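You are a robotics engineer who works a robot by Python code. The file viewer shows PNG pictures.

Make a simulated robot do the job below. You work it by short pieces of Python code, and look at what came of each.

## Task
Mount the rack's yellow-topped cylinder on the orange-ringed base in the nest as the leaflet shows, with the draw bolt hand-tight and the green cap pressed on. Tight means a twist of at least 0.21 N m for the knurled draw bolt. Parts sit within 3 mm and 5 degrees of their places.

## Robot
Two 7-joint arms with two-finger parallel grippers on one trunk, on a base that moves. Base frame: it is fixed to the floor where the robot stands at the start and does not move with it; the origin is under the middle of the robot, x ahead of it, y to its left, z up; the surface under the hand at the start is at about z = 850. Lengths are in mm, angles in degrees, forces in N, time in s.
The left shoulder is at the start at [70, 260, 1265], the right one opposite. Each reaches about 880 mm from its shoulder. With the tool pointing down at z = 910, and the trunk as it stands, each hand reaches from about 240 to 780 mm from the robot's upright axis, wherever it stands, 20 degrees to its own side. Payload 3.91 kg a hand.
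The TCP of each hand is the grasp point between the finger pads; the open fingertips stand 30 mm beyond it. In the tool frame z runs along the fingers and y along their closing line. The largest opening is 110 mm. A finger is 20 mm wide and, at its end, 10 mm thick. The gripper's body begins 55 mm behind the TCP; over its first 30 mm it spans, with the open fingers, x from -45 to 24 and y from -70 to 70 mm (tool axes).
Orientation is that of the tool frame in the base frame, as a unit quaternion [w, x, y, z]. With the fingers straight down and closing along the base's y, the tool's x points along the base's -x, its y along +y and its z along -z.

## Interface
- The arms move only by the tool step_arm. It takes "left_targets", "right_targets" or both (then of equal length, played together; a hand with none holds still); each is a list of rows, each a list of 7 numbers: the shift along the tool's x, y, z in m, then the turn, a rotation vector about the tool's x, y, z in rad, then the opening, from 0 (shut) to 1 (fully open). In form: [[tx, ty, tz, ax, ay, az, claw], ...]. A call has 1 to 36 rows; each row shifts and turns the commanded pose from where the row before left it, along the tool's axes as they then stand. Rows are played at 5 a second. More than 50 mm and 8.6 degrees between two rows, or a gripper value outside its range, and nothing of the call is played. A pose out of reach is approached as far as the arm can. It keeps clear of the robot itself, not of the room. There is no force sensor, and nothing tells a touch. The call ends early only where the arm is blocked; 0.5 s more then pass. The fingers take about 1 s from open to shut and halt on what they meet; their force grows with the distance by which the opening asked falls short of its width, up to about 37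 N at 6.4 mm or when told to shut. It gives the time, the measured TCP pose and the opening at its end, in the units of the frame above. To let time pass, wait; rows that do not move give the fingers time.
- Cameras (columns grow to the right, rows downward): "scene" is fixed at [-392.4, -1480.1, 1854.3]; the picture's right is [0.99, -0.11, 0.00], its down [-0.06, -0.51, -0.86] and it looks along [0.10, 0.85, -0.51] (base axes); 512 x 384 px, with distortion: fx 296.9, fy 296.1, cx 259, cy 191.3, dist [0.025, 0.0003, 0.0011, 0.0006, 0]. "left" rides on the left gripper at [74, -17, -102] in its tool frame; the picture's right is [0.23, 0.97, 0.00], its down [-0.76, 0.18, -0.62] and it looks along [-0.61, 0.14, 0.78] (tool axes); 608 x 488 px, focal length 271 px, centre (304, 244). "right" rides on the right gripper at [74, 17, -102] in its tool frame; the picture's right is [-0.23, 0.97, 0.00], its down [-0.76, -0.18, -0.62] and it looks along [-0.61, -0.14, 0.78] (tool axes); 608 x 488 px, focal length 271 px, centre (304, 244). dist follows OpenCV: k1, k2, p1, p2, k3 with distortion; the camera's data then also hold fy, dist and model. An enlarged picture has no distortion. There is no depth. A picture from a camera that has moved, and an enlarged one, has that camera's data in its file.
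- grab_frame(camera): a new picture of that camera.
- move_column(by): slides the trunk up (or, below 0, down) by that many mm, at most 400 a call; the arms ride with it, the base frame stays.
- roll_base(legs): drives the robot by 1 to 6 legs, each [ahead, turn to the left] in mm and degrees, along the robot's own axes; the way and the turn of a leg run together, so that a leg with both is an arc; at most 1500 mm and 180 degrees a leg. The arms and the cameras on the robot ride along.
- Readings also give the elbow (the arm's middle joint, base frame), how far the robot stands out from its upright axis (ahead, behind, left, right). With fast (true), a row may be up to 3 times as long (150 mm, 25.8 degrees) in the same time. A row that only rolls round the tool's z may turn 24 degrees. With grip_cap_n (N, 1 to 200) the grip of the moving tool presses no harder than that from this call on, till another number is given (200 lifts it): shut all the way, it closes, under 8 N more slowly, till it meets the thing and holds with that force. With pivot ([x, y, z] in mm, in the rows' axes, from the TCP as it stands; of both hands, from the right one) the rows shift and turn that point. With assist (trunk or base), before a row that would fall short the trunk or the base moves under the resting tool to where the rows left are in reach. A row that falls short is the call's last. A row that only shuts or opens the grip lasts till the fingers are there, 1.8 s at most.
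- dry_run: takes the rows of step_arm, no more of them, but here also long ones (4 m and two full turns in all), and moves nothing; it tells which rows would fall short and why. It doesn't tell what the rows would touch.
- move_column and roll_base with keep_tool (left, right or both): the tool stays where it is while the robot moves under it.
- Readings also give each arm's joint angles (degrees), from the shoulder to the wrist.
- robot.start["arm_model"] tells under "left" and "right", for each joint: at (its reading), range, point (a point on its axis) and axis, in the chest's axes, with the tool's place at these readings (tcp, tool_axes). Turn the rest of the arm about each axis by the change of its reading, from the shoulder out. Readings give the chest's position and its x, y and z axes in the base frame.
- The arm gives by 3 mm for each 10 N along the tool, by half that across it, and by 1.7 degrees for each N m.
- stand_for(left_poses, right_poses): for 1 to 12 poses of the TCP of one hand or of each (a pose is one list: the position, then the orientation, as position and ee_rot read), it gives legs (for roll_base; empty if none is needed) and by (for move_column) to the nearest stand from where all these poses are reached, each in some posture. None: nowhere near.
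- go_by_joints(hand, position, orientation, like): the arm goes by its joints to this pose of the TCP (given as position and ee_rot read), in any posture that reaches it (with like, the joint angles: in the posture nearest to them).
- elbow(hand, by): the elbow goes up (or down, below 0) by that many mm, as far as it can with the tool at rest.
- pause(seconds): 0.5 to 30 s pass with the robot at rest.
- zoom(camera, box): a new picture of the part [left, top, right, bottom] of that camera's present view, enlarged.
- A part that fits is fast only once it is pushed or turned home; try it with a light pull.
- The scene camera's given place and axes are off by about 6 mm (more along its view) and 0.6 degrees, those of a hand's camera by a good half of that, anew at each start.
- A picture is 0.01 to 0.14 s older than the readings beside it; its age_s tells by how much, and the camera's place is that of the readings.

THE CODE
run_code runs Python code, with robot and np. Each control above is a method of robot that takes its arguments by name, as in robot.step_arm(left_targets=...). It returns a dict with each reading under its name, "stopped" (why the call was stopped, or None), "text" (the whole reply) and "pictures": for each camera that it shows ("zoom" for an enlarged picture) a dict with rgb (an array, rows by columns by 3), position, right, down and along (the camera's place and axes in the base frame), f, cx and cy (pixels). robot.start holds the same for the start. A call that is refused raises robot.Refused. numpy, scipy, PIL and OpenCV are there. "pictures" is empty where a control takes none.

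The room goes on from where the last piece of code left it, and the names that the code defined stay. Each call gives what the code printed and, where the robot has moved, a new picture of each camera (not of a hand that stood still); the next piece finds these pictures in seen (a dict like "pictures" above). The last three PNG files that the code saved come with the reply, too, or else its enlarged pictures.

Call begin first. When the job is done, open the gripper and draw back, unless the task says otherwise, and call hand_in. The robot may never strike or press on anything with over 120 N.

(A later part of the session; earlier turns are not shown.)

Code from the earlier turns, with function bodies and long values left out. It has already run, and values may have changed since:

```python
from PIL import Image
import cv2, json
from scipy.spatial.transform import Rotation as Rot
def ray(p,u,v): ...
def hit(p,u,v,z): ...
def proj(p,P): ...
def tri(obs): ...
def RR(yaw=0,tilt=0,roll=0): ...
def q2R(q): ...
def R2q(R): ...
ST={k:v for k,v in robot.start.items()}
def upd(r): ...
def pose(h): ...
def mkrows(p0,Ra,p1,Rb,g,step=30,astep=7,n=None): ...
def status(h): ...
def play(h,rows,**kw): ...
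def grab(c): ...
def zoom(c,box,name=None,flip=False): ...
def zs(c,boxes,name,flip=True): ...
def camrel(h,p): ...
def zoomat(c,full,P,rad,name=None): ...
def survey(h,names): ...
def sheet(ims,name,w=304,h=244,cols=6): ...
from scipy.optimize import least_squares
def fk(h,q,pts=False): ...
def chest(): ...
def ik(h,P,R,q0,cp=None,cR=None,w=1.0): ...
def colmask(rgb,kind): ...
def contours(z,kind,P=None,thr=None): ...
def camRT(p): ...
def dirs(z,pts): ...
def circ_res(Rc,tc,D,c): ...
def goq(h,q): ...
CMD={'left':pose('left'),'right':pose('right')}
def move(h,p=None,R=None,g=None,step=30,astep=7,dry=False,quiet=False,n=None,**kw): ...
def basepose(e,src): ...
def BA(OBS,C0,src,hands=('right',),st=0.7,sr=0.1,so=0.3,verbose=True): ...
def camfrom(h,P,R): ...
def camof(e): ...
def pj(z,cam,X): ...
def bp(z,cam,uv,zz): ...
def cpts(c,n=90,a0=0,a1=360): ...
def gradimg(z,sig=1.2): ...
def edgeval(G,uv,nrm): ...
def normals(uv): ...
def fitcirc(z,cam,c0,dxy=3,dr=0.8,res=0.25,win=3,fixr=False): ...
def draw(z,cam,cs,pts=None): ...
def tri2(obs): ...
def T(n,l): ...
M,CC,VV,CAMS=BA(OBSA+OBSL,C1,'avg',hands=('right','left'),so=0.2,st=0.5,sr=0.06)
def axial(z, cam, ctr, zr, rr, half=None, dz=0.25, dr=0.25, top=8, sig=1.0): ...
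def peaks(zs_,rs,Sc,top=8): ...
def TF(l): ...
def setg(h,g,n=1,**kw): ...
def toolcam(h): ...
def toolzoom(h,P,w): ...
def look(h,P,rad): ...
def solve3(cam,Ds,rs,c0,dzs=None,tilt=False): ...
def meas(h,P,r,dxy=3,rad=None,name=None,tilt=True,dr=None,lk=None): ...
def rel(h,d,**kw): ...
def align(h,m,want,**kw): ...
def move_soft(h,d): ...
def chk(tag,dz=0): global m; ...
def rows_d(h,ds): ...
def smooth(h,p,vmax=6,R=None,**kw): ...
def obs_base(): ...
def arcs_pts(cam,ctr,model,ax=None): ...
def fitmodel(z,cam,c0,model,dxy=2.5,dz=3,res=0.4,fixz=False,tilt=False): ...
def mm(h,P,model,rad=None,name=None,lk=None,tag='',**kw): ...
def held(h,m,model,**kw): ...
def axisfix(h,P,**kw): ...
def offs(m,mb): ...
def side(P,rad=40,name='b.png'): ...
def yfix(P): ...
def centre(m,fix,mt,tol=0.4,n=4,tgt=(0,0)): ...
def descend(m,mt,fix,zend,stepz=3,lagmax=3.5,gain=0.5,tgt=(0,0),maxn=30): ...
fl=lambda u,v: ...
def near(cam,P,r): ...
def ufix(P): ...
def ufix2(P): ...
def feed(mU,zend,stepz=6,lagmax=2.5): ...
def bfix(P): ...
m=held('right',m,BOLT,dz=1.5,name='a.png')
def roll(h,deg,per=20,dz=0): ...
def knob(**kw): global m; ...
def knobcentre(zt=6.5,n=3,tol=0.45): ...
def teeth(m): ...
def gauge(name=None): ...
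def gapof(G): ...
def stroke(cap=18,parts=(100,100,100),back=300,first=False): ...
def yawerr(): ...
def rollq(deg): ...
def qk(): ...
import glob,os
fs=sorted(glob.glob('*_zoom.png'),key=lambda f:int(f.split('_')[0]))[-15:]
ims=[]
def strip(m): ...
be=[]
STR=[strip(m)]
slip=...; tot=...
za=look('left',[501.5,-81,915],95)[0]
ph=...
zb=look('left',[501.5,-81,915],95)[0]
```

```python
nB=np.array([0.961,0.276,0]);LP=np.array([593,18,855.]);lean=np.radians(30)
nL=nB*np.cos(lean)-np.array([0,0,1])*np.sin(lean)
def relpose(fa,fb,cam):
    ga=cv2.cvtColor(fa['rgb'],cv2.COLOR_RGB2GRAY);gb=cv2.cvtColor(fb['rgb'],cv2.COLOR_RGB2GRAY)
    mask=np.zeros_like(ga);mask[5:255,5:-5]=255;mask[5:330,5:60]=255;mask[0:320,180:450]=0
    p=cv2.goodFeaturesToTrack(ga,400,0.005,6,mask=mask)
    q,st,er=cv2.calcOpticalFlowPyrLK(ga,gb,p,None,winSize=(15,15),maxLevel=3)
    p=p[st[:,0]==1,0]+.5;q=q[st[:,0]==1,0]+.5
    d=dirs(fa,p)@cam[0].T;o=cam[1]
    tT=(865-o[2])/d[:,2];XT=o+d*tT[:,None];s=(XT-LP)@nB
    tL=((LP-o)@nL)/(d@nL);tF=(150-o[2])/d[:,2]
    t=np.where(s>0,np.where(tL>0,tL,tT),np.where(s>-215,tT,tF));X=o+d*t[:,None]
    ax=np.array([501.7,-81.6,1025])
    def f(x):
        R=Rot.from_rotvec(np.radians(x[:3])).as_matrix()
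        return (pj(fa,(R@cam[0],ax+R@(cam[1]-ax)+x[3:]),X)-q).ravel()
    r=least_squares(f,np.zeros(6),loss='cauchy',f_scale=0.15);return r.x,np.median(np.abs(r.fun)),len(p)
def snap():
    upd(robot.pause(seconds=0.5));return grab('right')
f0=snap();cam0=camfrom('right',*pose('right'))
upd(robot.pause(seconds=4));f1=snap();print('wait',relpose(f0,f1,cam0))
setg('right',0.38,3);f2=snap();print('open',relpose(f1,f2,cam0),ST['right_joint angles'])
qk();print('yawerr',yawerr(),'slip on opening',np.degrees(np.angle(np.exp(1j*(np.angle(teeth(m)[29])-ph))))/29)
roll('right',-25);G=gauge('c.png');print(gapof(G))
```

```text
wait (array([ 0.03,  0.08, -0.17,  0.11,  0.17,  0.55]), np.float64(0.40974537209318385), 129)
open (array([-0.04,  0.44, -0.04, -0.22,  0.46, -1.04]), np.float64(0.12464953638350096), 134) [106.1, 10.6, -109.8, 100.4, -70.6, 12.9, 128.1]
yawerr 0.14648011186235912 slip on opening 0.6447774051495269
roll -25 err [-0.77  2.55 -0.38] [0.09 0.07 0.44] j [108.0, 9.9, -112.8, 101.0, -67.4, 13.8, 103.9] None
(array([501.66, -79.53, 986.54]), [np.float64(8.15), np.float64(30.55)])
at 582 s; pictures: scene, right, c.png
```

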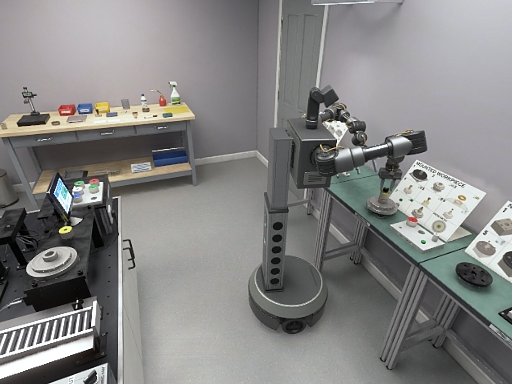

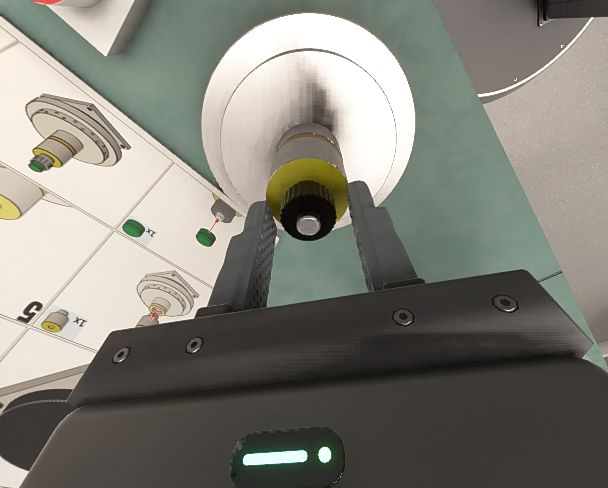

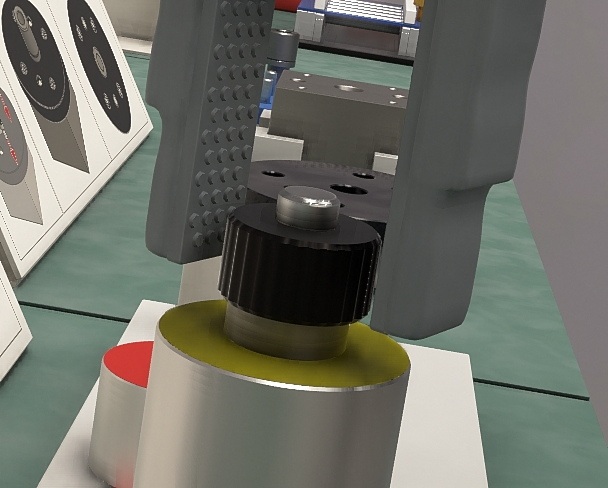

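```python
def ye():
    return np.degrees(Rot.from_matrix(pose('right')[1]@CMD['right'][1].T).as_rotvec())[2]
def trial(deg,tag):
    t0=ST['time_s'];rollq(deg);L=[(round(ST['time_s']-t0,1),round(ye(),2),ST['right_joint angles'][6])]
    for i in range(4):
        upd(robot.pause(seconds=0.5));L.append((round(ST['time_s']-t0,1),round(ye(),2),ST['right_joint angles'][6]))
    print(tag,[(float(a),float(b),c) for a,b,c in L])
roll('right',-60);knobcentre(zt=7.5,tol=0.6,n=3)
trial(8,'free');trial(8,'free')
knobcentre(zt=7.5,tol=0.6,n=2)
setg('right',0.30);setg('right',0.0,3,grip_cap_n=200)
qk();ph=np.angle(teeth(m)[29])
for k in range(4):
    trial(6,'grip');qk();p2=np.angle(teeth(m)[29]);s=np.degrees(np.angle(np.exp(1j*(p2-ph-np.radians(29*3)))))/29+3;ph=p2
    print('   slip %.2f'%s,m['T'],ST['right_finger_gap'])
```

```text
roll -60 err [-1.07  1.75 -0.58] [-0.21  0.09  0.1 ] j [111.3, 8.3, -118.7, 101.7, -61.2, 15.9, 45.9] None
knob world [ 501.73  -81.93 1017.19] tool [ 0.28 -1.21  8.62] q 0.63 
knob world [ 502.96  -81.44 1017.54] tool [0.13 0.37 7.1 ] q 0.61 
free [(0.8, -0.05, 53.6), (1.3, 0.05, 53.5), (1.8, 0.05, 53.5), (2.3, 0.05, 53.5), (2.8, 0.05, 53.5)]
free [(0.9, 0.25, 61.3), (1.4, 0.25, 61.2), (1.9, 0.35, 61.1), (2.4, 0.35, 61.1), (2.9, 0.35, 61.1)]
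knob world [ 501.32  -82.45 1018.01] tool [0.49 0.47 7.  ] q 0.61 
knob world [ 502.14  -82.32 1017.51] tool [-0.63  0.02  8.29] q 0.60 
knob world [ 501.89  -82.4  1018.1 ] tool [0.99 0.02 6.8 ] q 0.55 
grip [(0.9, 0.91, 66.3), (1.4, 0.5, 66.7), (1.9, 0.34, 66.9), (2.4, 0.24, 67.0), (2.9, 0.08, 67.1)]
   slip 4.14 [-0.51 -0.06  7.24] 29.0
grip [(0.7, 0.8, 72.1), (1.2, 0.64, 72.3), (1.7, 0.55, 72.5), (2.2, 0.39, 72.5), (2.8, 0.39, 72.6)]
   slip 4.30 [-0.75 -0.12  7.53] 29.0
grip [(1.2, 0.5, 78.3), (1.7, 0.34, 78.5), (2.2, 0.18, 78.6), (2.7, 0.18, 78.6), (3.2, 0.18, 78.6)]
   slip 5.08 [0.41 0.01 6.86] 28.9
grip [(0.7, 1.06, 83.4), (1.2, 0.49, 83.9), (1.7, 0.32, 84.2), (2.2, 0.24, 84.3), (2.7, 0.24, 84.3)]
   slip 4.03 [0.   0.04 6.82] 28.8
at 608 s; pictures: scene, right, 1246_zoom.png, 1253_zoom.png, 1260_zoom.png
```

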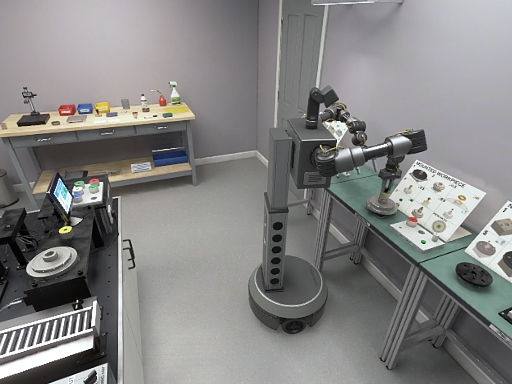

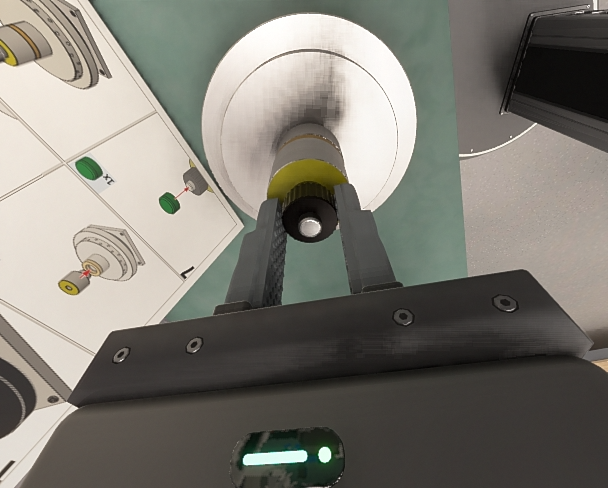

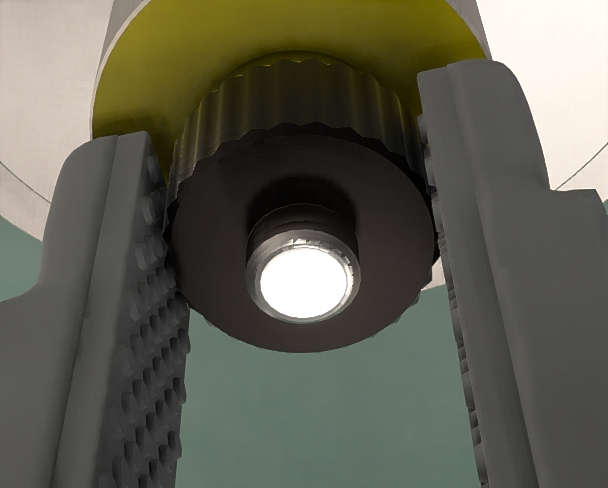

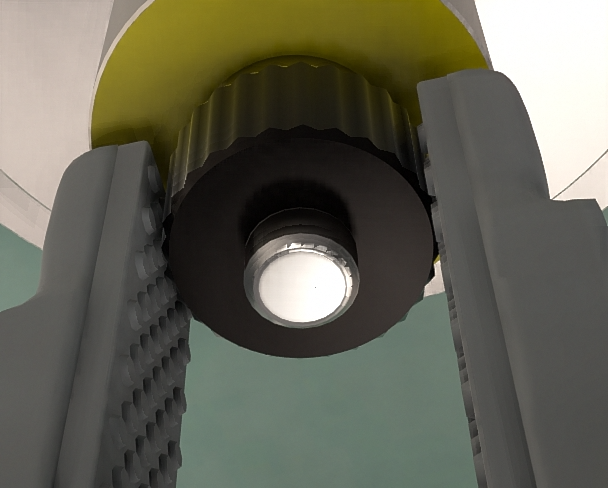

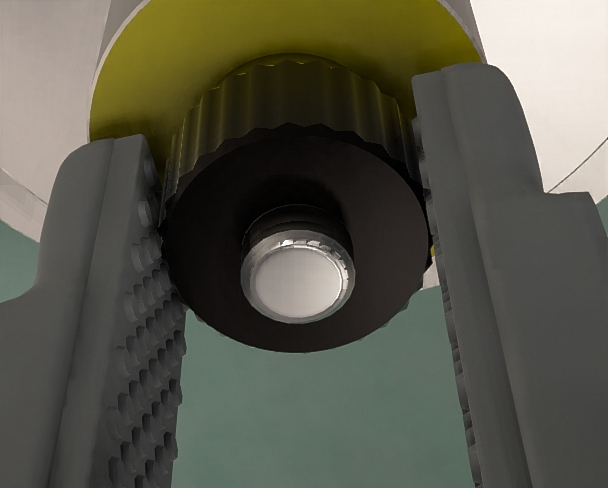

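```python
setg('right',0.38,3)
rel('right',[0,0,35],step=8)
move('right',R=RR(80))
knob(name='b.png');KN=m['W'].copy()
CP=CC['cap'][:3]
move('right',[540,-330,1060],RR(80))
move('right',[CP[0],CP[1],990],RR(80),step=20)
move('right',[CP[0],CP[1],940],step=12)
CAP=[(9.5,0,'near',179),(11,-1.4,'near',80),(11,-10.8,'near',55)]
m=mm('right',CP,CAP,name='a.png',dz=1.5)
```

```text
right p [ 502.   -80.8 1058.4] yaw 96.1 z [-0.002, 0.004, -1.0] gap 42.0 j [112.7, 9.9, -113.1, 101.5, -66.9, 18.3, 84.6] t 611.9 stop None
   err [-1.14  2.29 -1.07] [0.24 0.09 0.08]
right p [ 501.7  -81.3 1058.2] yaw 79.9 z [0.003, 0.003, -1.0] gap 42.0 j [111.3, 10.5, -110.9, 101.4, -69.2, 17.3, 100.2] t 612.8 stop None
   err [-1.44  1.79 -1.27] [ 0.15 -0.18 -0.14]
knob world [ 501.71  -81.57 1016.69] tool [-0.5  -0.03 42.43] q 0.65 
right p [ 538.6 -329.5 1060.2] yaw 80.0 z [0.003, 0.003, -1.0] gap 42.0 j [115.9, 38.6, -122.6, 99.1, -71.1, 17.4, 67.6] t 615.8 stop None
   err [-1.4  0.5  0.2] [ 0.15 -0.18  0.02]
right p [ 566.4 -401.   989.5] yaw 80.0 z [0.002, 0.004, -1.0] gap 42.0 j [107.5, 41.8, -126.2, 85.9, -66.5, 14.8, 52.9] t 617.4 stop None
   err [-0.52  1.21 -0.5 ] [ 0.24 -0.1   0.02]
right p [ 565.9 -401.7  938.9] yaw 80.0 z [0.002, 0.004, -1.0] gap 42.0 j [101.4, 41.4, -126.0, 83.6, -62.4, 11.6, 52.3] t 618.8 stop None
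   err [-1.02  0.51 -1.1 ] [ 0.24 -0.1   0.02]
 world [ 567.03 -402.34  886.49] tool [ 0.14 -1.8  52.77] q 1.00
at 619 s; pictures: scene, right, b.png, a.png
```

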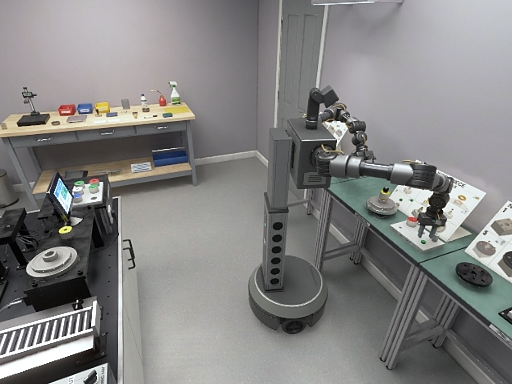

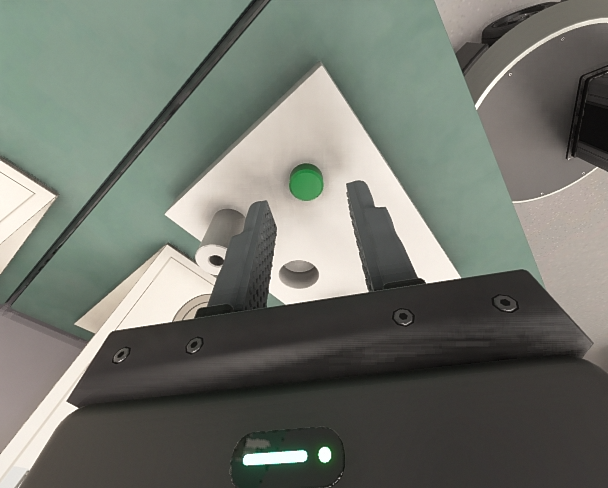

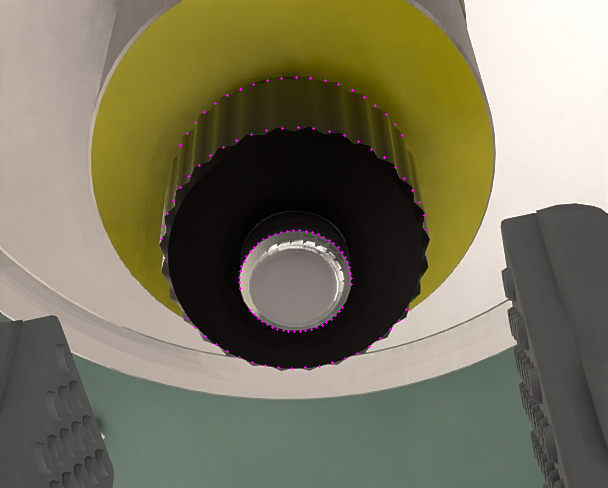

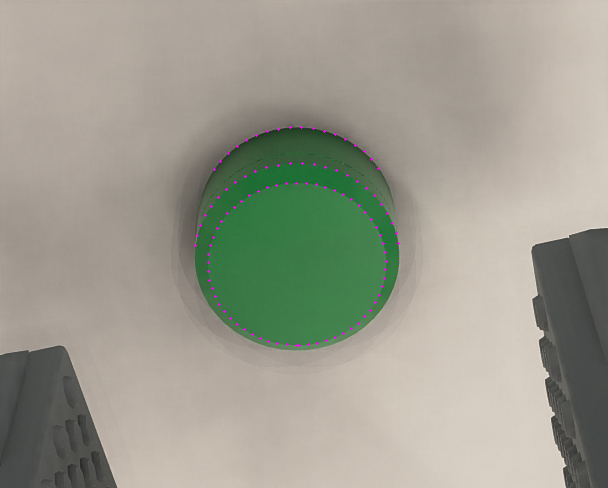

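```python
align('right',m,[0,0,26],step=6)
m=mm('right',m['W'],CAP,dz=1.5)
for it in range(4):
    d=m['tp'][1]@(m['T']-[0,0,19.6]);rel('right',d*(1 if it==0 else 0.8),step=3,quiet=True)
    m=mm('right',m['W'],CAP,dz=1.5)
    if abs(m['T'][0])<0.6 and abs(m['T'][1])<0.8 and 18.8<m['T'][2]<20.4: break
setg('right',0.26);setg('right',0.0,3,grip_cap_n=25);status('right')
m=mm('right',m['W'],CAP,dz=1.5)
move_soft('right',[0,0,6]);rel('right',[0,0,30],step=5);m=held('right',m,CAP,name='a.png',tilt=True,dz=1.5)
```

```text
shift [  1.78  -0.39 -26.76]
right p [ 568.1 -401.9  913.2] yaw 80.0 z [0.002, 0.001, -1.0] gap 42.0 j [97.9, 40.5, -126.0, 81.1, -60.2, 10.6, 51.4] t 620.7 stop None
   err [-0.6   0.71 -0.04] [ 0.07 -0.09  0.02]
 world [ 566.58 -402.31  887.25] tool [ 0.27  0.96 26.27] q 0.99 
 world [ 566.43 -401.99  886.22] tool [ 0.41 -0.69 18.97] q 0.97 
right p [ 567.3 -400.4  906.4] yaw 80.0 z [0.0, 0.003, -1.0] gap 20.9 j [97.0, 40.5, -125.9, 80.9, -59.7, 10.1, 51.4] t 624.9 stop None
 world [ 566.05 -401.25  886.68] tool [ 0.31 -0.07 19.31] q 0.95 
right p [ 566.4 -402.1  941.4] yaw 80.0 z [0.002, 0.004, -1.0] gap 20.9 j [101.3, 41.2, -126.2, 83.4, -62.2, 11.8, 52.3] t 628.2 stop None
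   err [-1.31  0.6  -1.17] [ 0.24 -0.1   0.02]
 world [ 565.82 -402.39  922.25] tool [ 0.33 -0.08 19.27] q 0.96 tilt [-0.1   0.08]
at 629 s; pictures: scene, right, a.png
```

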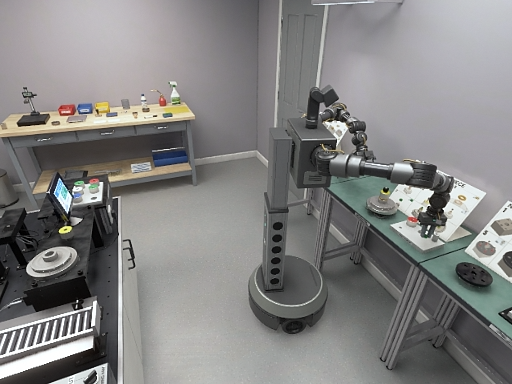

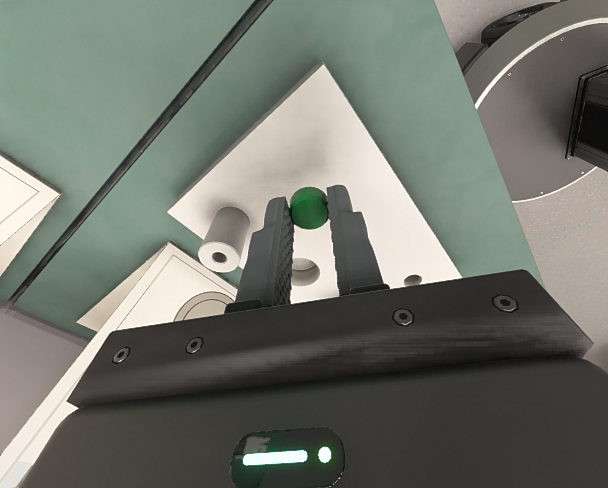

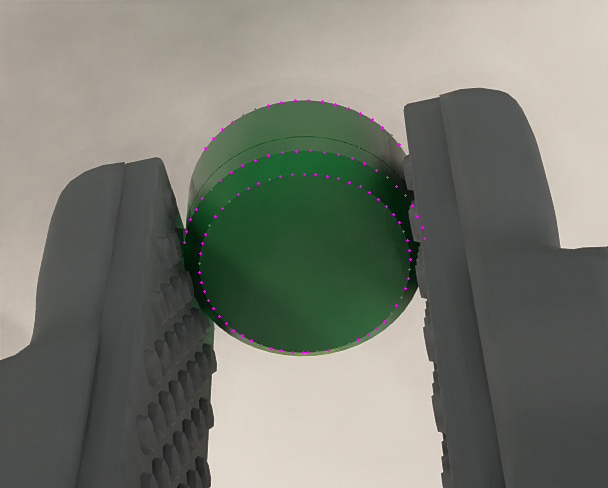

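```python
rel('right',[0,0,70],step=15)
smooth('right',[530,-260,1110],vmax=20)
smooth('right',[502.5,-82.5,1080],vmax=18)
m=held('right',m,CAP,tilt=True,dz=1.5);status('right')
BOLTN=[(6.03,-1.1,'near',95),(14.8,-7.1,'near',80),(14.75,-21.1,'near',60)]
mk=mm('right',KN,BOLTN,dz=1.5,rad=30,name='a.png',tag='knob')
my=mm('right',[501.7,-81.3,987.7],[(24.5,0,'near',100)],lk=mk['lk'],dz=1.5,tag='yel')
mb=bfix([501.5,-81,942.8])
print(offs(m,mk),offs(m,my),offs(m,mb))
lkS=side([501.5,-81,1030],35)
```

```text
right p [ 567.6 -401.6 1012.5] yaw 80.0 z [0.003, 0.003, -1.0] gap 20.9 j [107.9, 42.6, -122.3, 85.5, -71.0, 14.7, 51.6] t 630.6 stop None
   err [-0.11  1.1  -0.07] [ 0.15 -0.18  0.02]
 world [ 502.3   -81.4  1060.72] tool [ 0.31 -0.08 19.27] q 0.95 tilt [-0.03  0.1 ]
right p [ 502.2  -81.5 1079.8] yaw 80.0 z [0.0, 0.003, -1.0] gap 20.9 j [114.2, 10.3, -111.4, 101.2, -68.7, 20.2, 100.2] t 637.8 stop None
knob world [ 502.05  -81.29 1016.05] tool [ 0.4   0.14 63.95] q 0.81 
yel world [501.95 -81.47 988.79] tool [ 0.7   0.18 91.2 ] q 0.82 
base world [501.68 -80.43 942.17] tool [ -0.12   0.57 137.82] q 0.96 
[ 0.25 -0.11 44.67] [ 0.35  0.08 71.93] [  0.61  -0.97 118.55]
at 639 s; pictures: scene, right, a.png, b.png
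```

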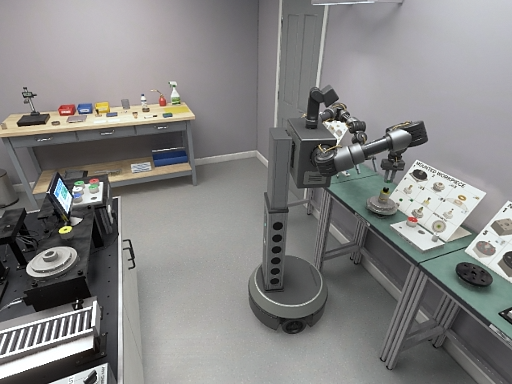

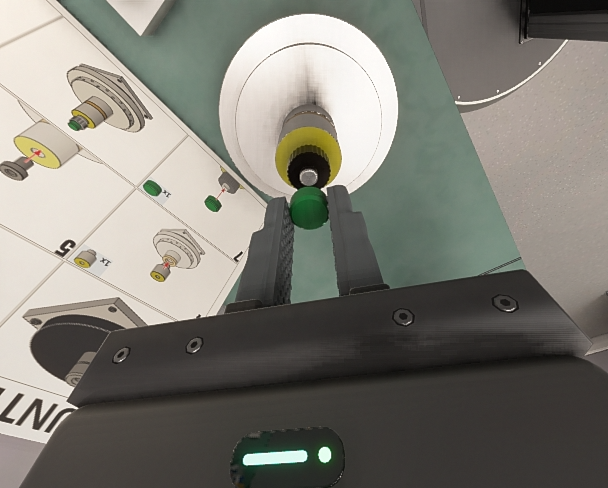

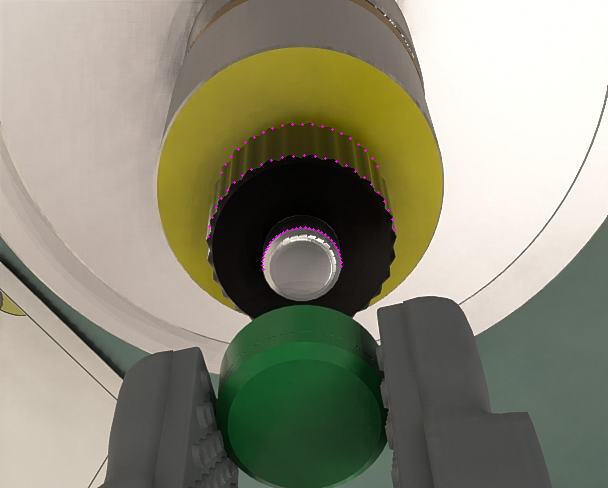

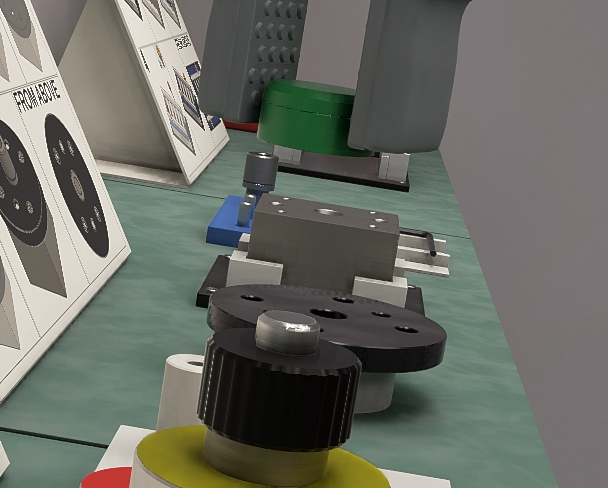

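```python
TG=(0.33,-0.9)
o=offs(m,mb)
rel('right',[TG[0]-o[0],TG[1]-o[1],-(o[2]-87.2)],step=5)
mb,o=centre(m,bfix,mb,tol=0.35,n=5,tgt=TG)
my=mm('right',my['W'],[(24.5,0,'near',90)],dz=1.5,tag='yel',name='a.png');print(offs(m,my))
lkS=side([501.5,-81,1018],25)
```

```text
right p [ 503.   -81.3 1047.9] yaw 80.0 z [0.002, 0.004, -1.0] gap 20.9 j [110.7, 10.0, -112.5, 101.3, -67.6, 16.4, 100.4] t 641.1 stop None
   err [ 0.78  1.13 -0.75] [ 0.24 -0.1   0.02]
base world [501.68 -80.54 941.86] tool [ -0.42   0.05 106.28] q 1.00 
   o [ 0.1  -0.96 87.01]
yel world [502.09 -81.32 987.27] tool [ 0.18 -0.4  61.03] q 0.87 
[-0.3  -0.18 41.76]
at 643 s; pictures: scene, right, a.png, b.png
```

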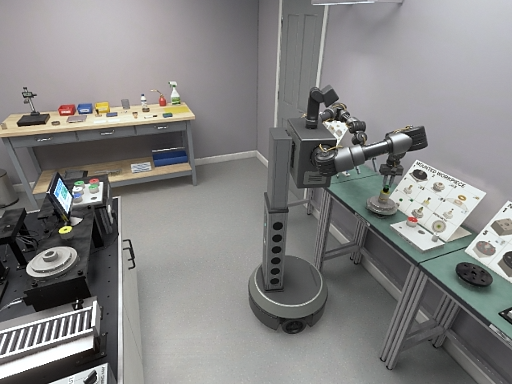

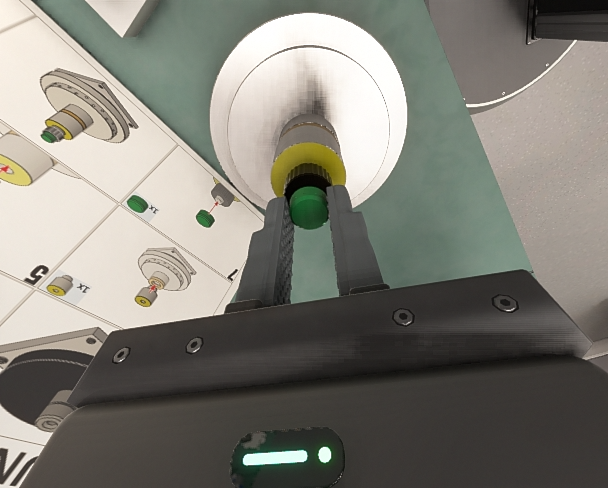

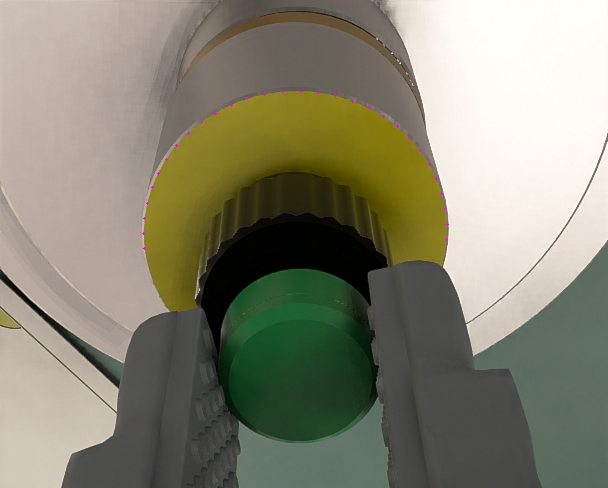

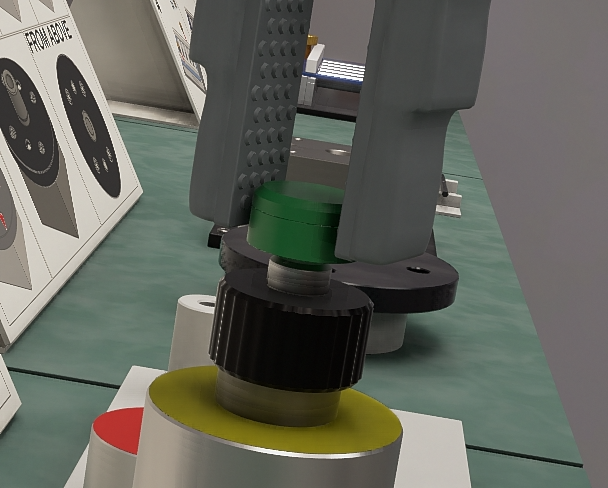

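```python
setg('right',0.0,1,grip_cap_n=200)
mb,o=descend(m,mb,bfix,75,stepz=1.5,lagmax=2.5,gain=0.4,tgt=TG)
m=held('right',m,CAP,tilt=True,dz=1.5);print(offs(m,mb),ST['right_finger_gap'])
lkS=side([501.5,-81,1014],25)
```

```text
base world [501.54 -80.56 942.08] tool [ -0.89  -0.51 104.16] q 0.99 
   o [-0.62 -1.34 84.88] lag -0.6
base world [501.71 -80.05 941.94] tool [ -0.25   0.34 102.55] q 0.99 
   o [ 0.31 -0.85 83.28] lag -0.7
base world [502.15 -81.26 943.04] tool [ -0.31   0.53 101.34] q 0.99 
   o [ 0.6  -0.92 82.07] lag -0.4
base world [501.3  -80.79 941.63] tool [ -0.35  -0.12 100.28] q 1.00 
   o [-0.22 -0.81 81.  ] lag -0.0
base world [500.73 -80.84 941.78] tool [-0.28  0.05 98.92] q 0.99 
   o [ 0.12 -0.8  79.64] lag 0.1
base world [500.55 -80.87 941.93] tool [-0.64  0.37 98.61] q 0.98 
   o [ 0.42 -1.09 79.34] lag 1.3
base world [500.59 -80.83 941.88] tool [-0.68  0.38 98.62] q 0.98 
   o [ 0.4  -1.13 79.34] lag 2.8
 world [ 500.96  -82.05 1021.36] tool [ 0.39 -0.07 19.13] q 0.92 tilt [0.17 0.33]
[ 0.38 -1.21 79.48] 20.9
at 653 s; pictures: scene, right, b.png
```

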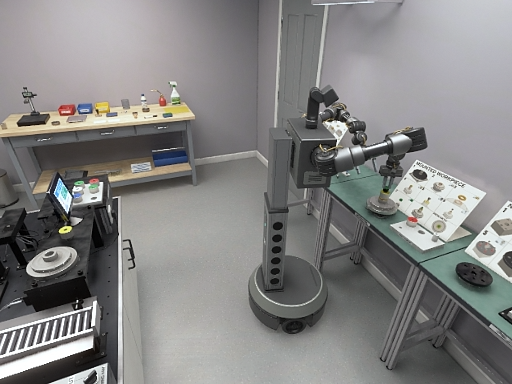

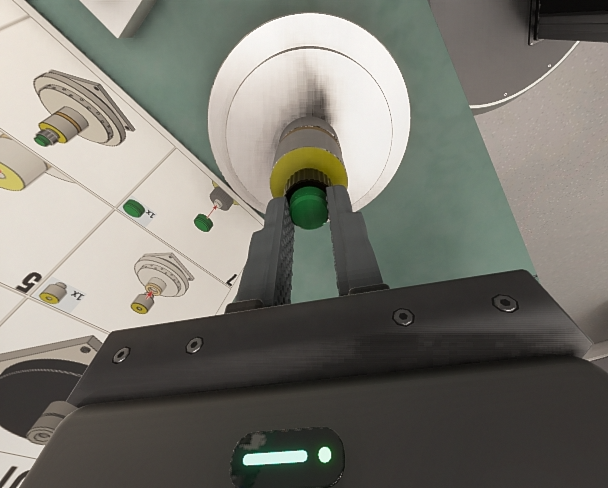

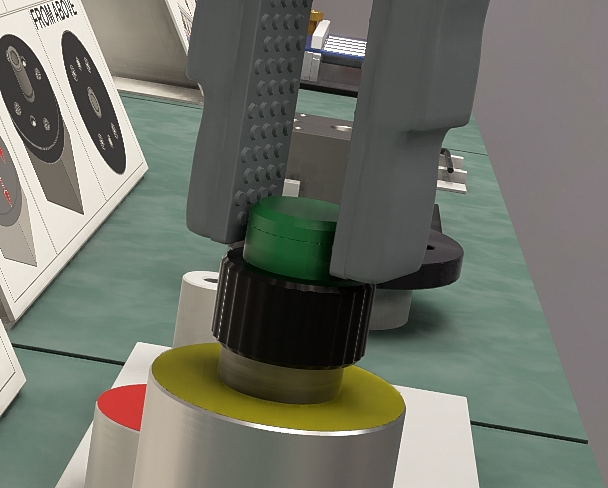

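```python
zc=79.34-2.8
for k in range(5):
    move_soft('right',[0,0,-1.4]);zc-=1.4
    m=held('right',m,CAP,dz=1.5);mb=bfix(mb['W']);o=offs(m,mb);print('   o',o,'lag %.1f'%(mb['T'][2]-19.27-zc))
    if m['T'][2]<18.2: break
lkS=side([501.5,-81,1014],25)
```

```text
world [ 501.47  -82.25 1021.68] tool [ 0.35 -0.09 19.21] q 0.92 
base world [501.09 -80.98 942.26] tool [-0.69  0.48 98.63] q 0.98 
   o [ 0.38 -1.27 79.42] lag 4.2
 world [ 501.46  -82.2  1021.71] tool [ 0.4  -0.06 19.17] q 0.91 
base world [501.18 -81.05 942.41] tool [-0.64  0.49 98.49] q 0.96 
   o [ 0.3  -1.19 79.31] lag 5.5
 world [ 502.12  -82.2  1021.26] tool [ 0.48 -0.05 18.98] q 0.92 
base world [501.83 -81.01 941.76] tool [-0.71  0.53 98.49] q 0.98 
   o [ 0.28 -1.29 79.51] lag 6.9
 world [ 500.97  -81.98 1021.11] tool [ 0.36 -0.1  19.09] q 0.93 
base world [500.65 -80.63 941.57] tool [-0.36  0.9  98.54] q 1.00 
   o [ 0.34 -1.34 79.45] lag 8.3
 world [ 500.95  -81.96 1021.14] tool [ 0.37 -0.08 18.97] q 0.94 
base world [501.55 -81.21 941.6 ] tool [-0.29  0.71 98.4 ] q 0.96 
   o [ 0.25 -1.14 79.42] lag 9.6
at 663 s; pictures: scene, b.png
```

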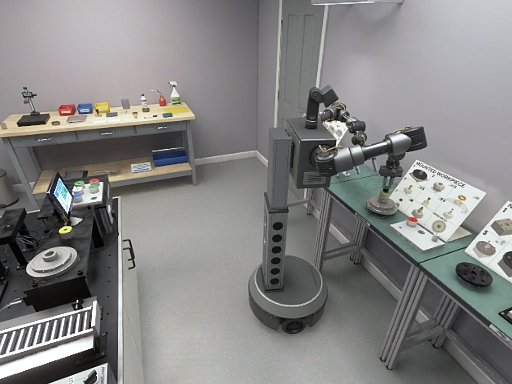

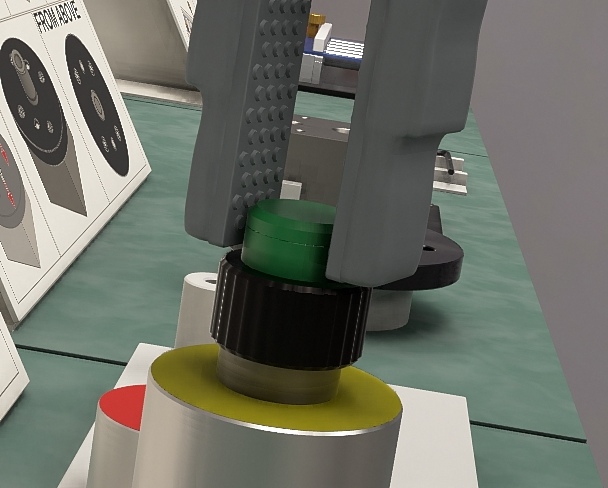

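```python
move_soft('right',[0,0,7.5])
move('left',[455,60,1020],RR(280,58),dry=True)
move('left',[455,60,1020],RR(280,58),step=15)
lkS=side([501.5,-81.5,1010],20);print(lkS[1][1])
Image.fromarray((255*(lkS[0]['rgb'][::-1,::-1]/255.)**0.6).astype(np.uint8)).resize((1216,976),Image.LANCZOS).save('b.png')
```

```text
every row is in reach
left p [ 456.5   59.8 1022.1] yaw -79.9 z [0.147, -0.835, -0.531] gap 110.0 j [80.3, 44.3, -99.9, 122.7, -21.2, -5.8, 76.2] t 665.8 stop None
   err [ 1.5 -0.2  2.1] [0.02 0.1  0.05]
[ 419.09  178.74 1013.84]
at 666 s; pictures: scene, left, b.png
```

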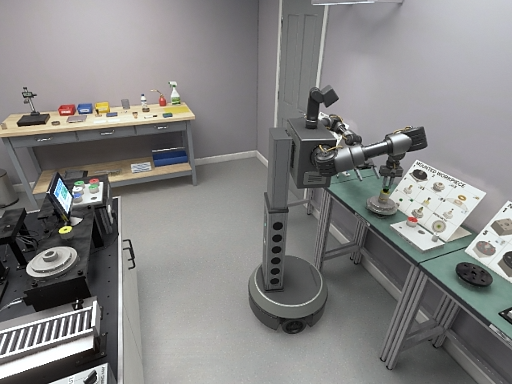

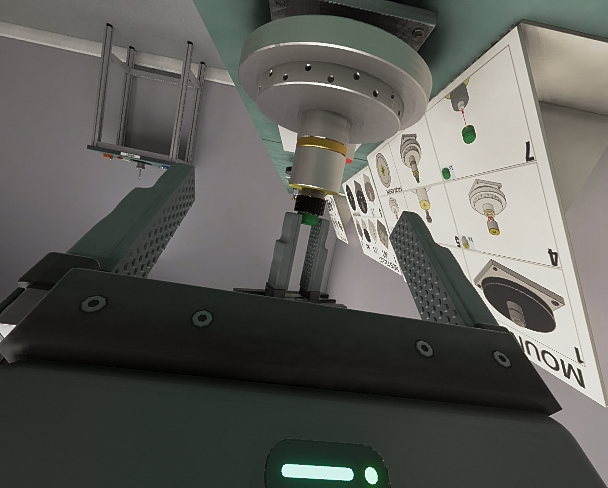

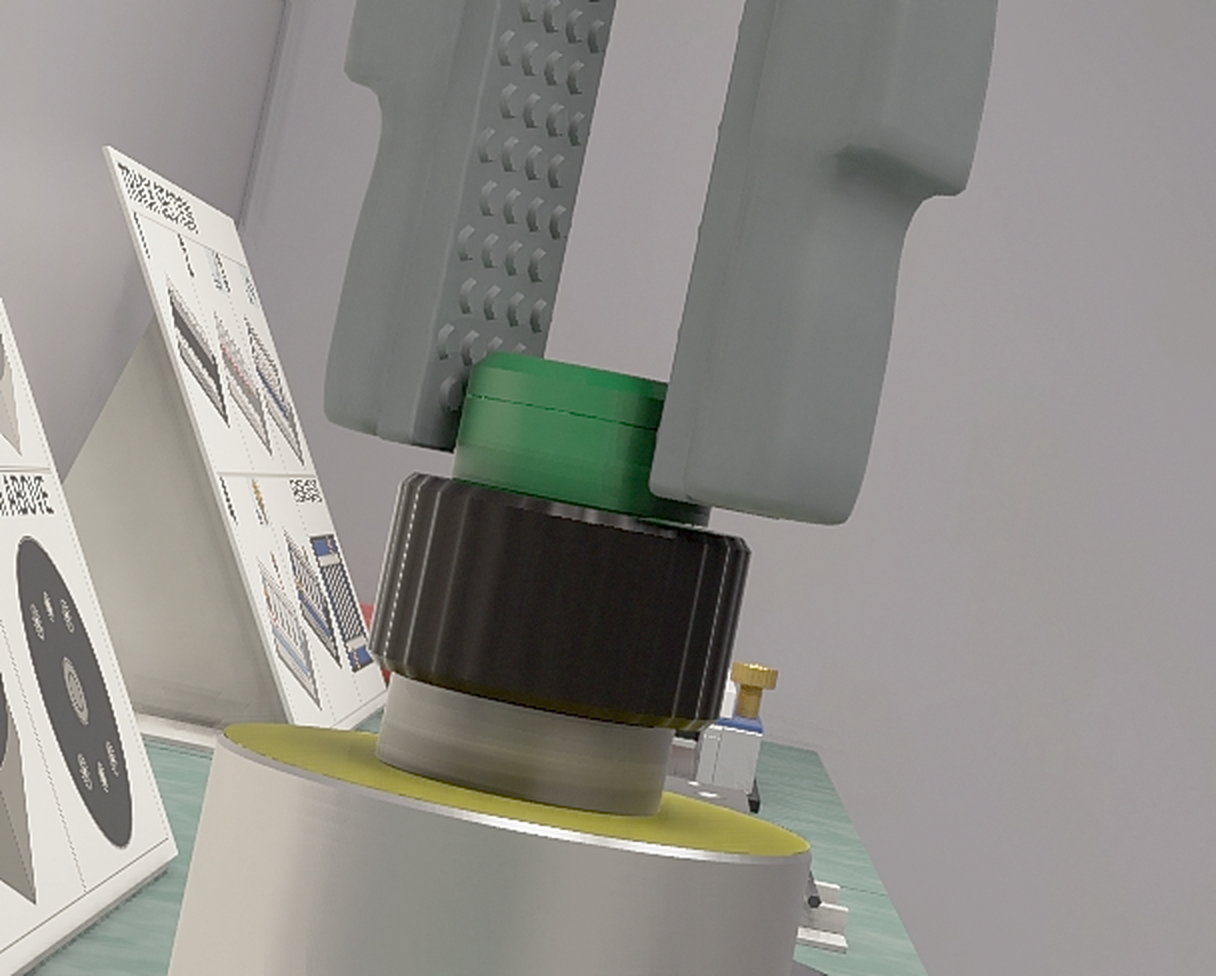

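```python
def capview():
    z=look('left',[501.5,-81.5,1010],20)[0];return (255*(z['rgb'][::-1,::-1]/255.)**0.6).astype(np.uint8)
ims=[capview()]
m=held('right',m,CAP,dz=1.5);mb=bfix(mb['W']);print(offs(m,mb),CMD['right'][0]-mb['tp'][0])
for k in range(2):
    move_soft('right',[0,0,2.1 if k==0 else 2.0])
    m=held('right',m,CAP,dz=1.5);mb=bfix(mb['W']);print(offs(m,mb),CMD['right'][0]-mb['tp'][0]);ims.append(capview())
sheet(ims,'a.png',608,488,3)
```

```text
world [ 501.51  -82.01 1021.76] tool [ 0.38 -0.08 18.98] q 0.91 
base world [501.19 -81.06 942.49] tool [-0.31  0.54 98.25] q 0.98 
[ 0.32 -0.96 79.27] [ 1.41 -0.57 -2.08]
 world [ 501.53  -82.04 1021.76] tool [ 0.39 -0.09 18.97] q 0.90 
base world [501.25 -81.02 942.39] tool [-0.37  0.52 98.33] q 0.98 
[ 0.28 -1.02 79.36] [ 1.39 -0.56  0.02]
 world [ 501.53  -82.08 1021.89] tool [ 0.43 -0.07 18.92] q 0.91 
base world [501.31 -81.   942.45] tool [-0.42  0.44 98.36] q 0.98 
[ 0.22 -1.08 79.44] [ 1.36 -0.56  1.94]
at 674 s; pictures: scene, a.png
```

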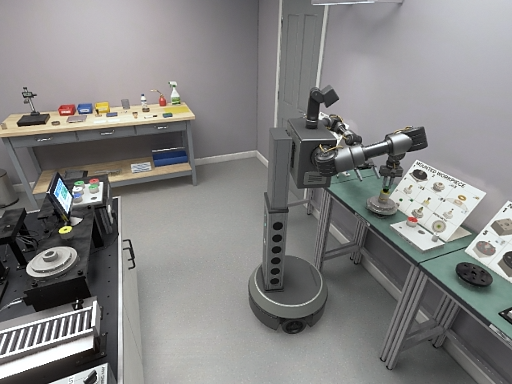

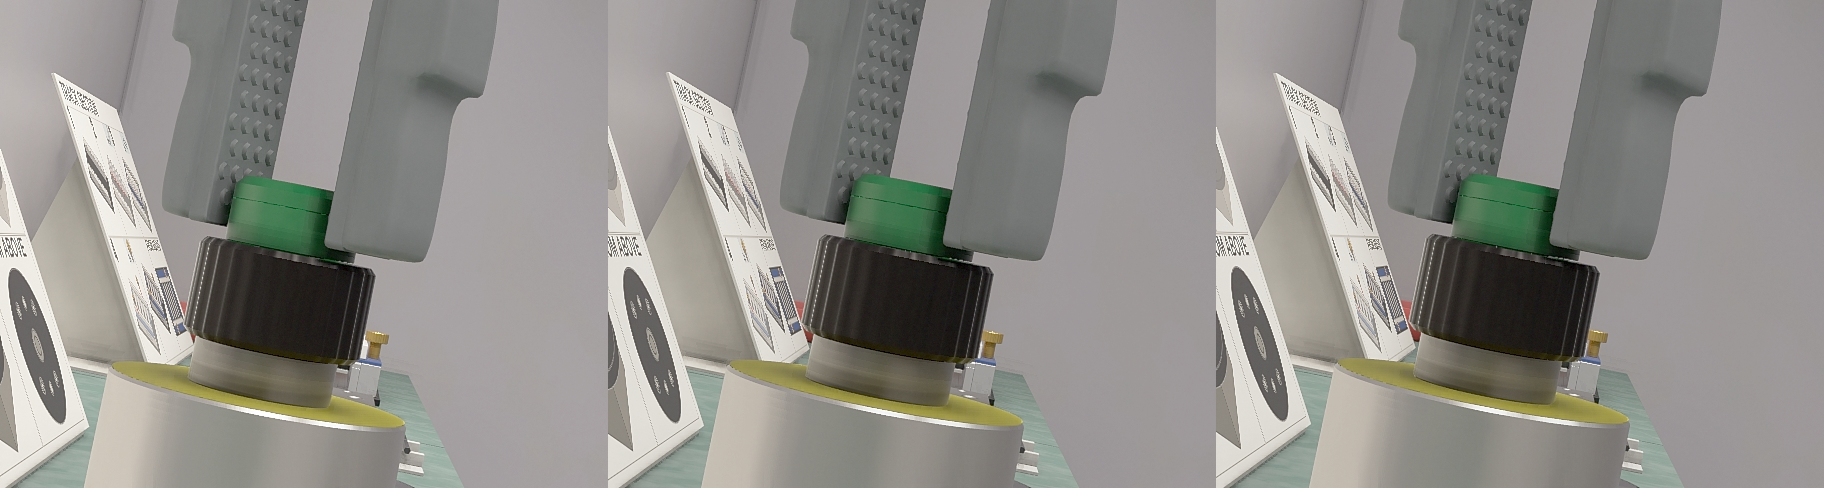

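```python
move_soft('right',[0,0,-8]);upd(robot.pause(seconds=0.5));move_soft('right',[-0.6,0.3,6])
setg('right',0.45,3)
rel('right',[0,0,45],step=8)
mc=mm('right',[501.6,-81.7,1021.5],CAP,dz=2,tilt=True,rad=30,name='a.png',tag='cap')
my=mm('right',[501.7,-81.3,987.7],[(24.5,0,'near',100)],lk=mc['lk'],dz=1.5,tag='yel')
mb=bfix([501.5,-81,942.5]);print(offs(mc,mb),offs(my,mb))
move('right',[440,-300,1160],RR(60),g=1.0,step=25)
z=look('left',[501.5,-81.5,965],80)[0];Image.fromarray(z['rgb'][::-1,::-1]).resize((1216,976),Image.LANCZOS).save('b.png')
move('left',[440,130,945],RR(283,62),dry=True)
```

```text
right p [ 502.3  -80.1 1087.5] yaw 80.2 z [0.002, 0.004, -1.0] gap 49.6 j [114.9, 10.4, -110.6, 101.5, -69.4, 20.7, 100.4] t 679.7 stop None
   err [0.04 1.84 1.75] [ 0.24 -0.1   0.18]
cap world [ 501.9   -83.12 1026.92] tool [ 3.14 -0.47 60.56] q 0.75 tilt [-0.19 -0.54]
yel world [502.63 -81.31 989.16] tool [ 1.35 -0.81 98.32] q 0.91 
base world [502.38 -80.35 942.62] tool [  0.6   -0.35 144.7 ] q 1.00 
[-0.5  -2.77 84.14] [ 0.23 -0.96 46.38]
right p [ 440.6 -300.2 1158.3] yaw 60.4 z [0.001, 0.003, -1.0] gap 109.4 j [135.1, 41.7, -122.4, 122.5, -72.2, 27.2, 105.3] t 683.4 stop None
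   err [ 0.6 -0.2 -1.7] [ 0.16 -0.04  0.36]
every row is in reach
at 684 s; pictures: scene, right, a.png, b.png
```

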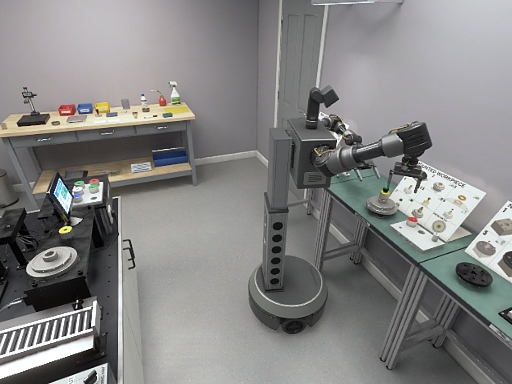

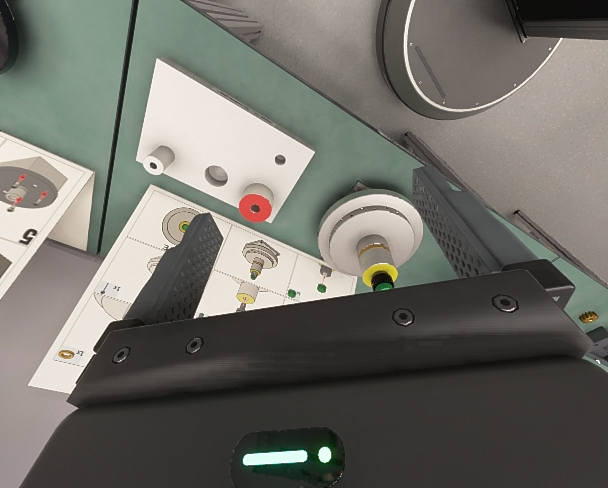

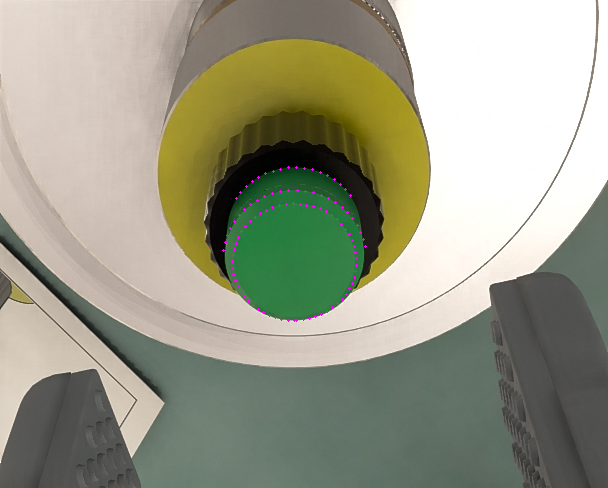

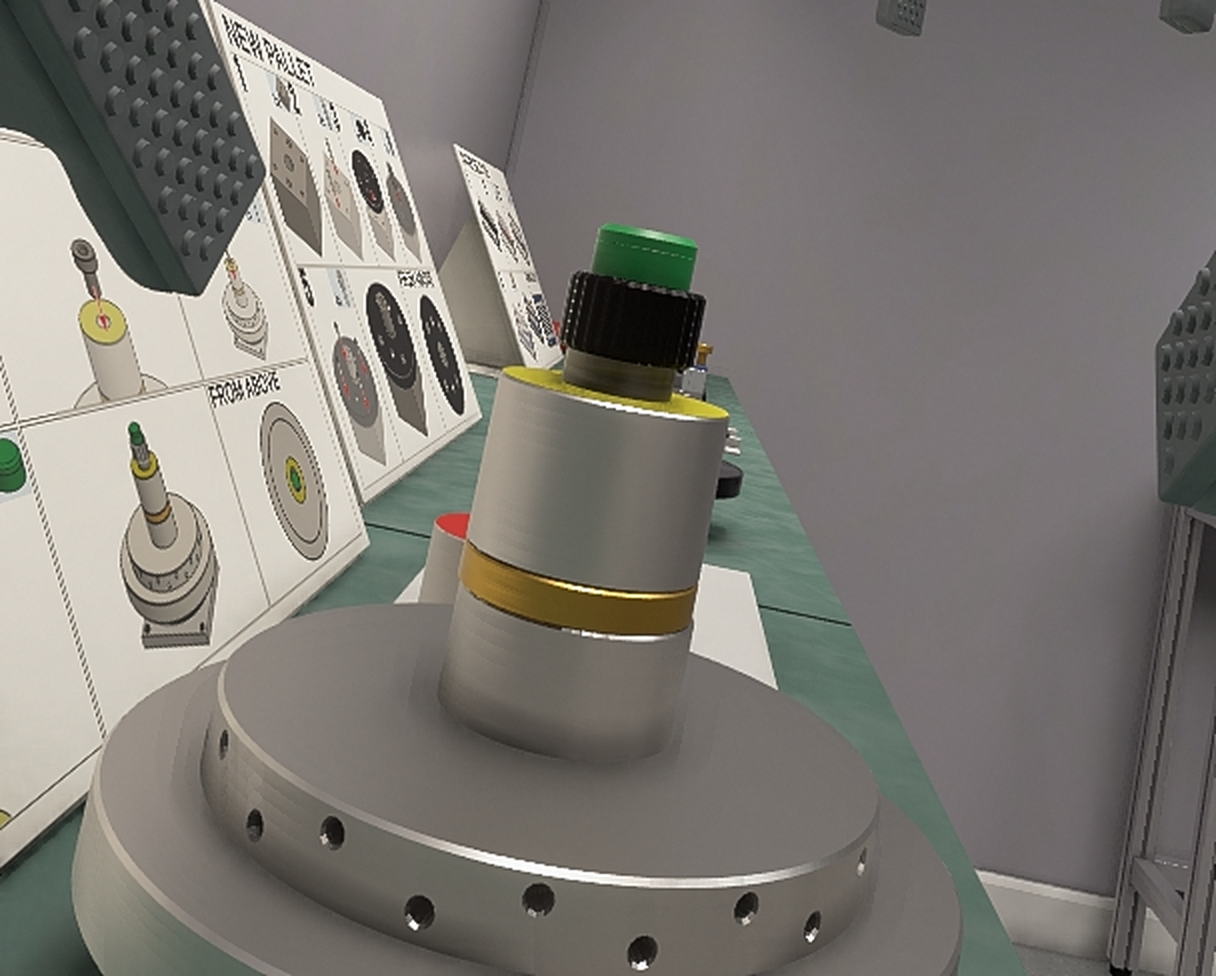

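```python
a=capview()
move('left',[445,100,985],RR(280,50),step=15)
z,cam,tp=look('left',[501.5,-81,895],90)
W,q,im,_=fitmodel(z,cam,[501.5,-79.5,942],[(86.2,-38.75,'near',100),(67.4,-23.3,'near',100),(25,9,'near',70)],dxy=3,dz=1.5);print(W,q)
zs_,rs,Sc=axial(z,cam,W,(875,895),(87.1,87.25),half=60,dz=0.1,dr=0.1);print('base lower edge',peaks(zs_,rs,Sc,3),'disc top 884.5')
sheet([a,z['rgb'][::-1,::-1].copy()],'a.png',608,488,2)
move('left',[430,170,1120],RR(280,10),step=25)
upd(robot.pause(seconds=2))
zoom('scene',[340,150,480,255],'b.png')
```

```text
left p [446.3  99.  986.8] yaw -80.1 z [0.133, -0.757, -0.639] gap 110.0 j [81.8, 47.2, -103.8, 123.6, -26.0, -6.3, 74.9] t 685.6 stop None
   err [ 1.3 -1.   1.8] [-0.25 -0.04 -0.05]
[502.64 -80.44 941.63] 0.651685393258427
base lower edge [(887.0, 87.1, 4.66), (883.0, 87.1, 1.41), (875.0, 87.2, 1.34)] disc top 884.5
left p [ 429.2  169.5 1124.4] yaw -79.7 z [0.033, -0.175, -0.984] gap 110.0 j [119.8, 33.8, -105.0, 127.7, -66.0, 18.0, 106.9] t 688.7 stop None
   err [-0.8 -0.5  4.4] [-0.26 -0.09  0.35]
at 691 s; pictures: scene, left, a.png, b.png
```

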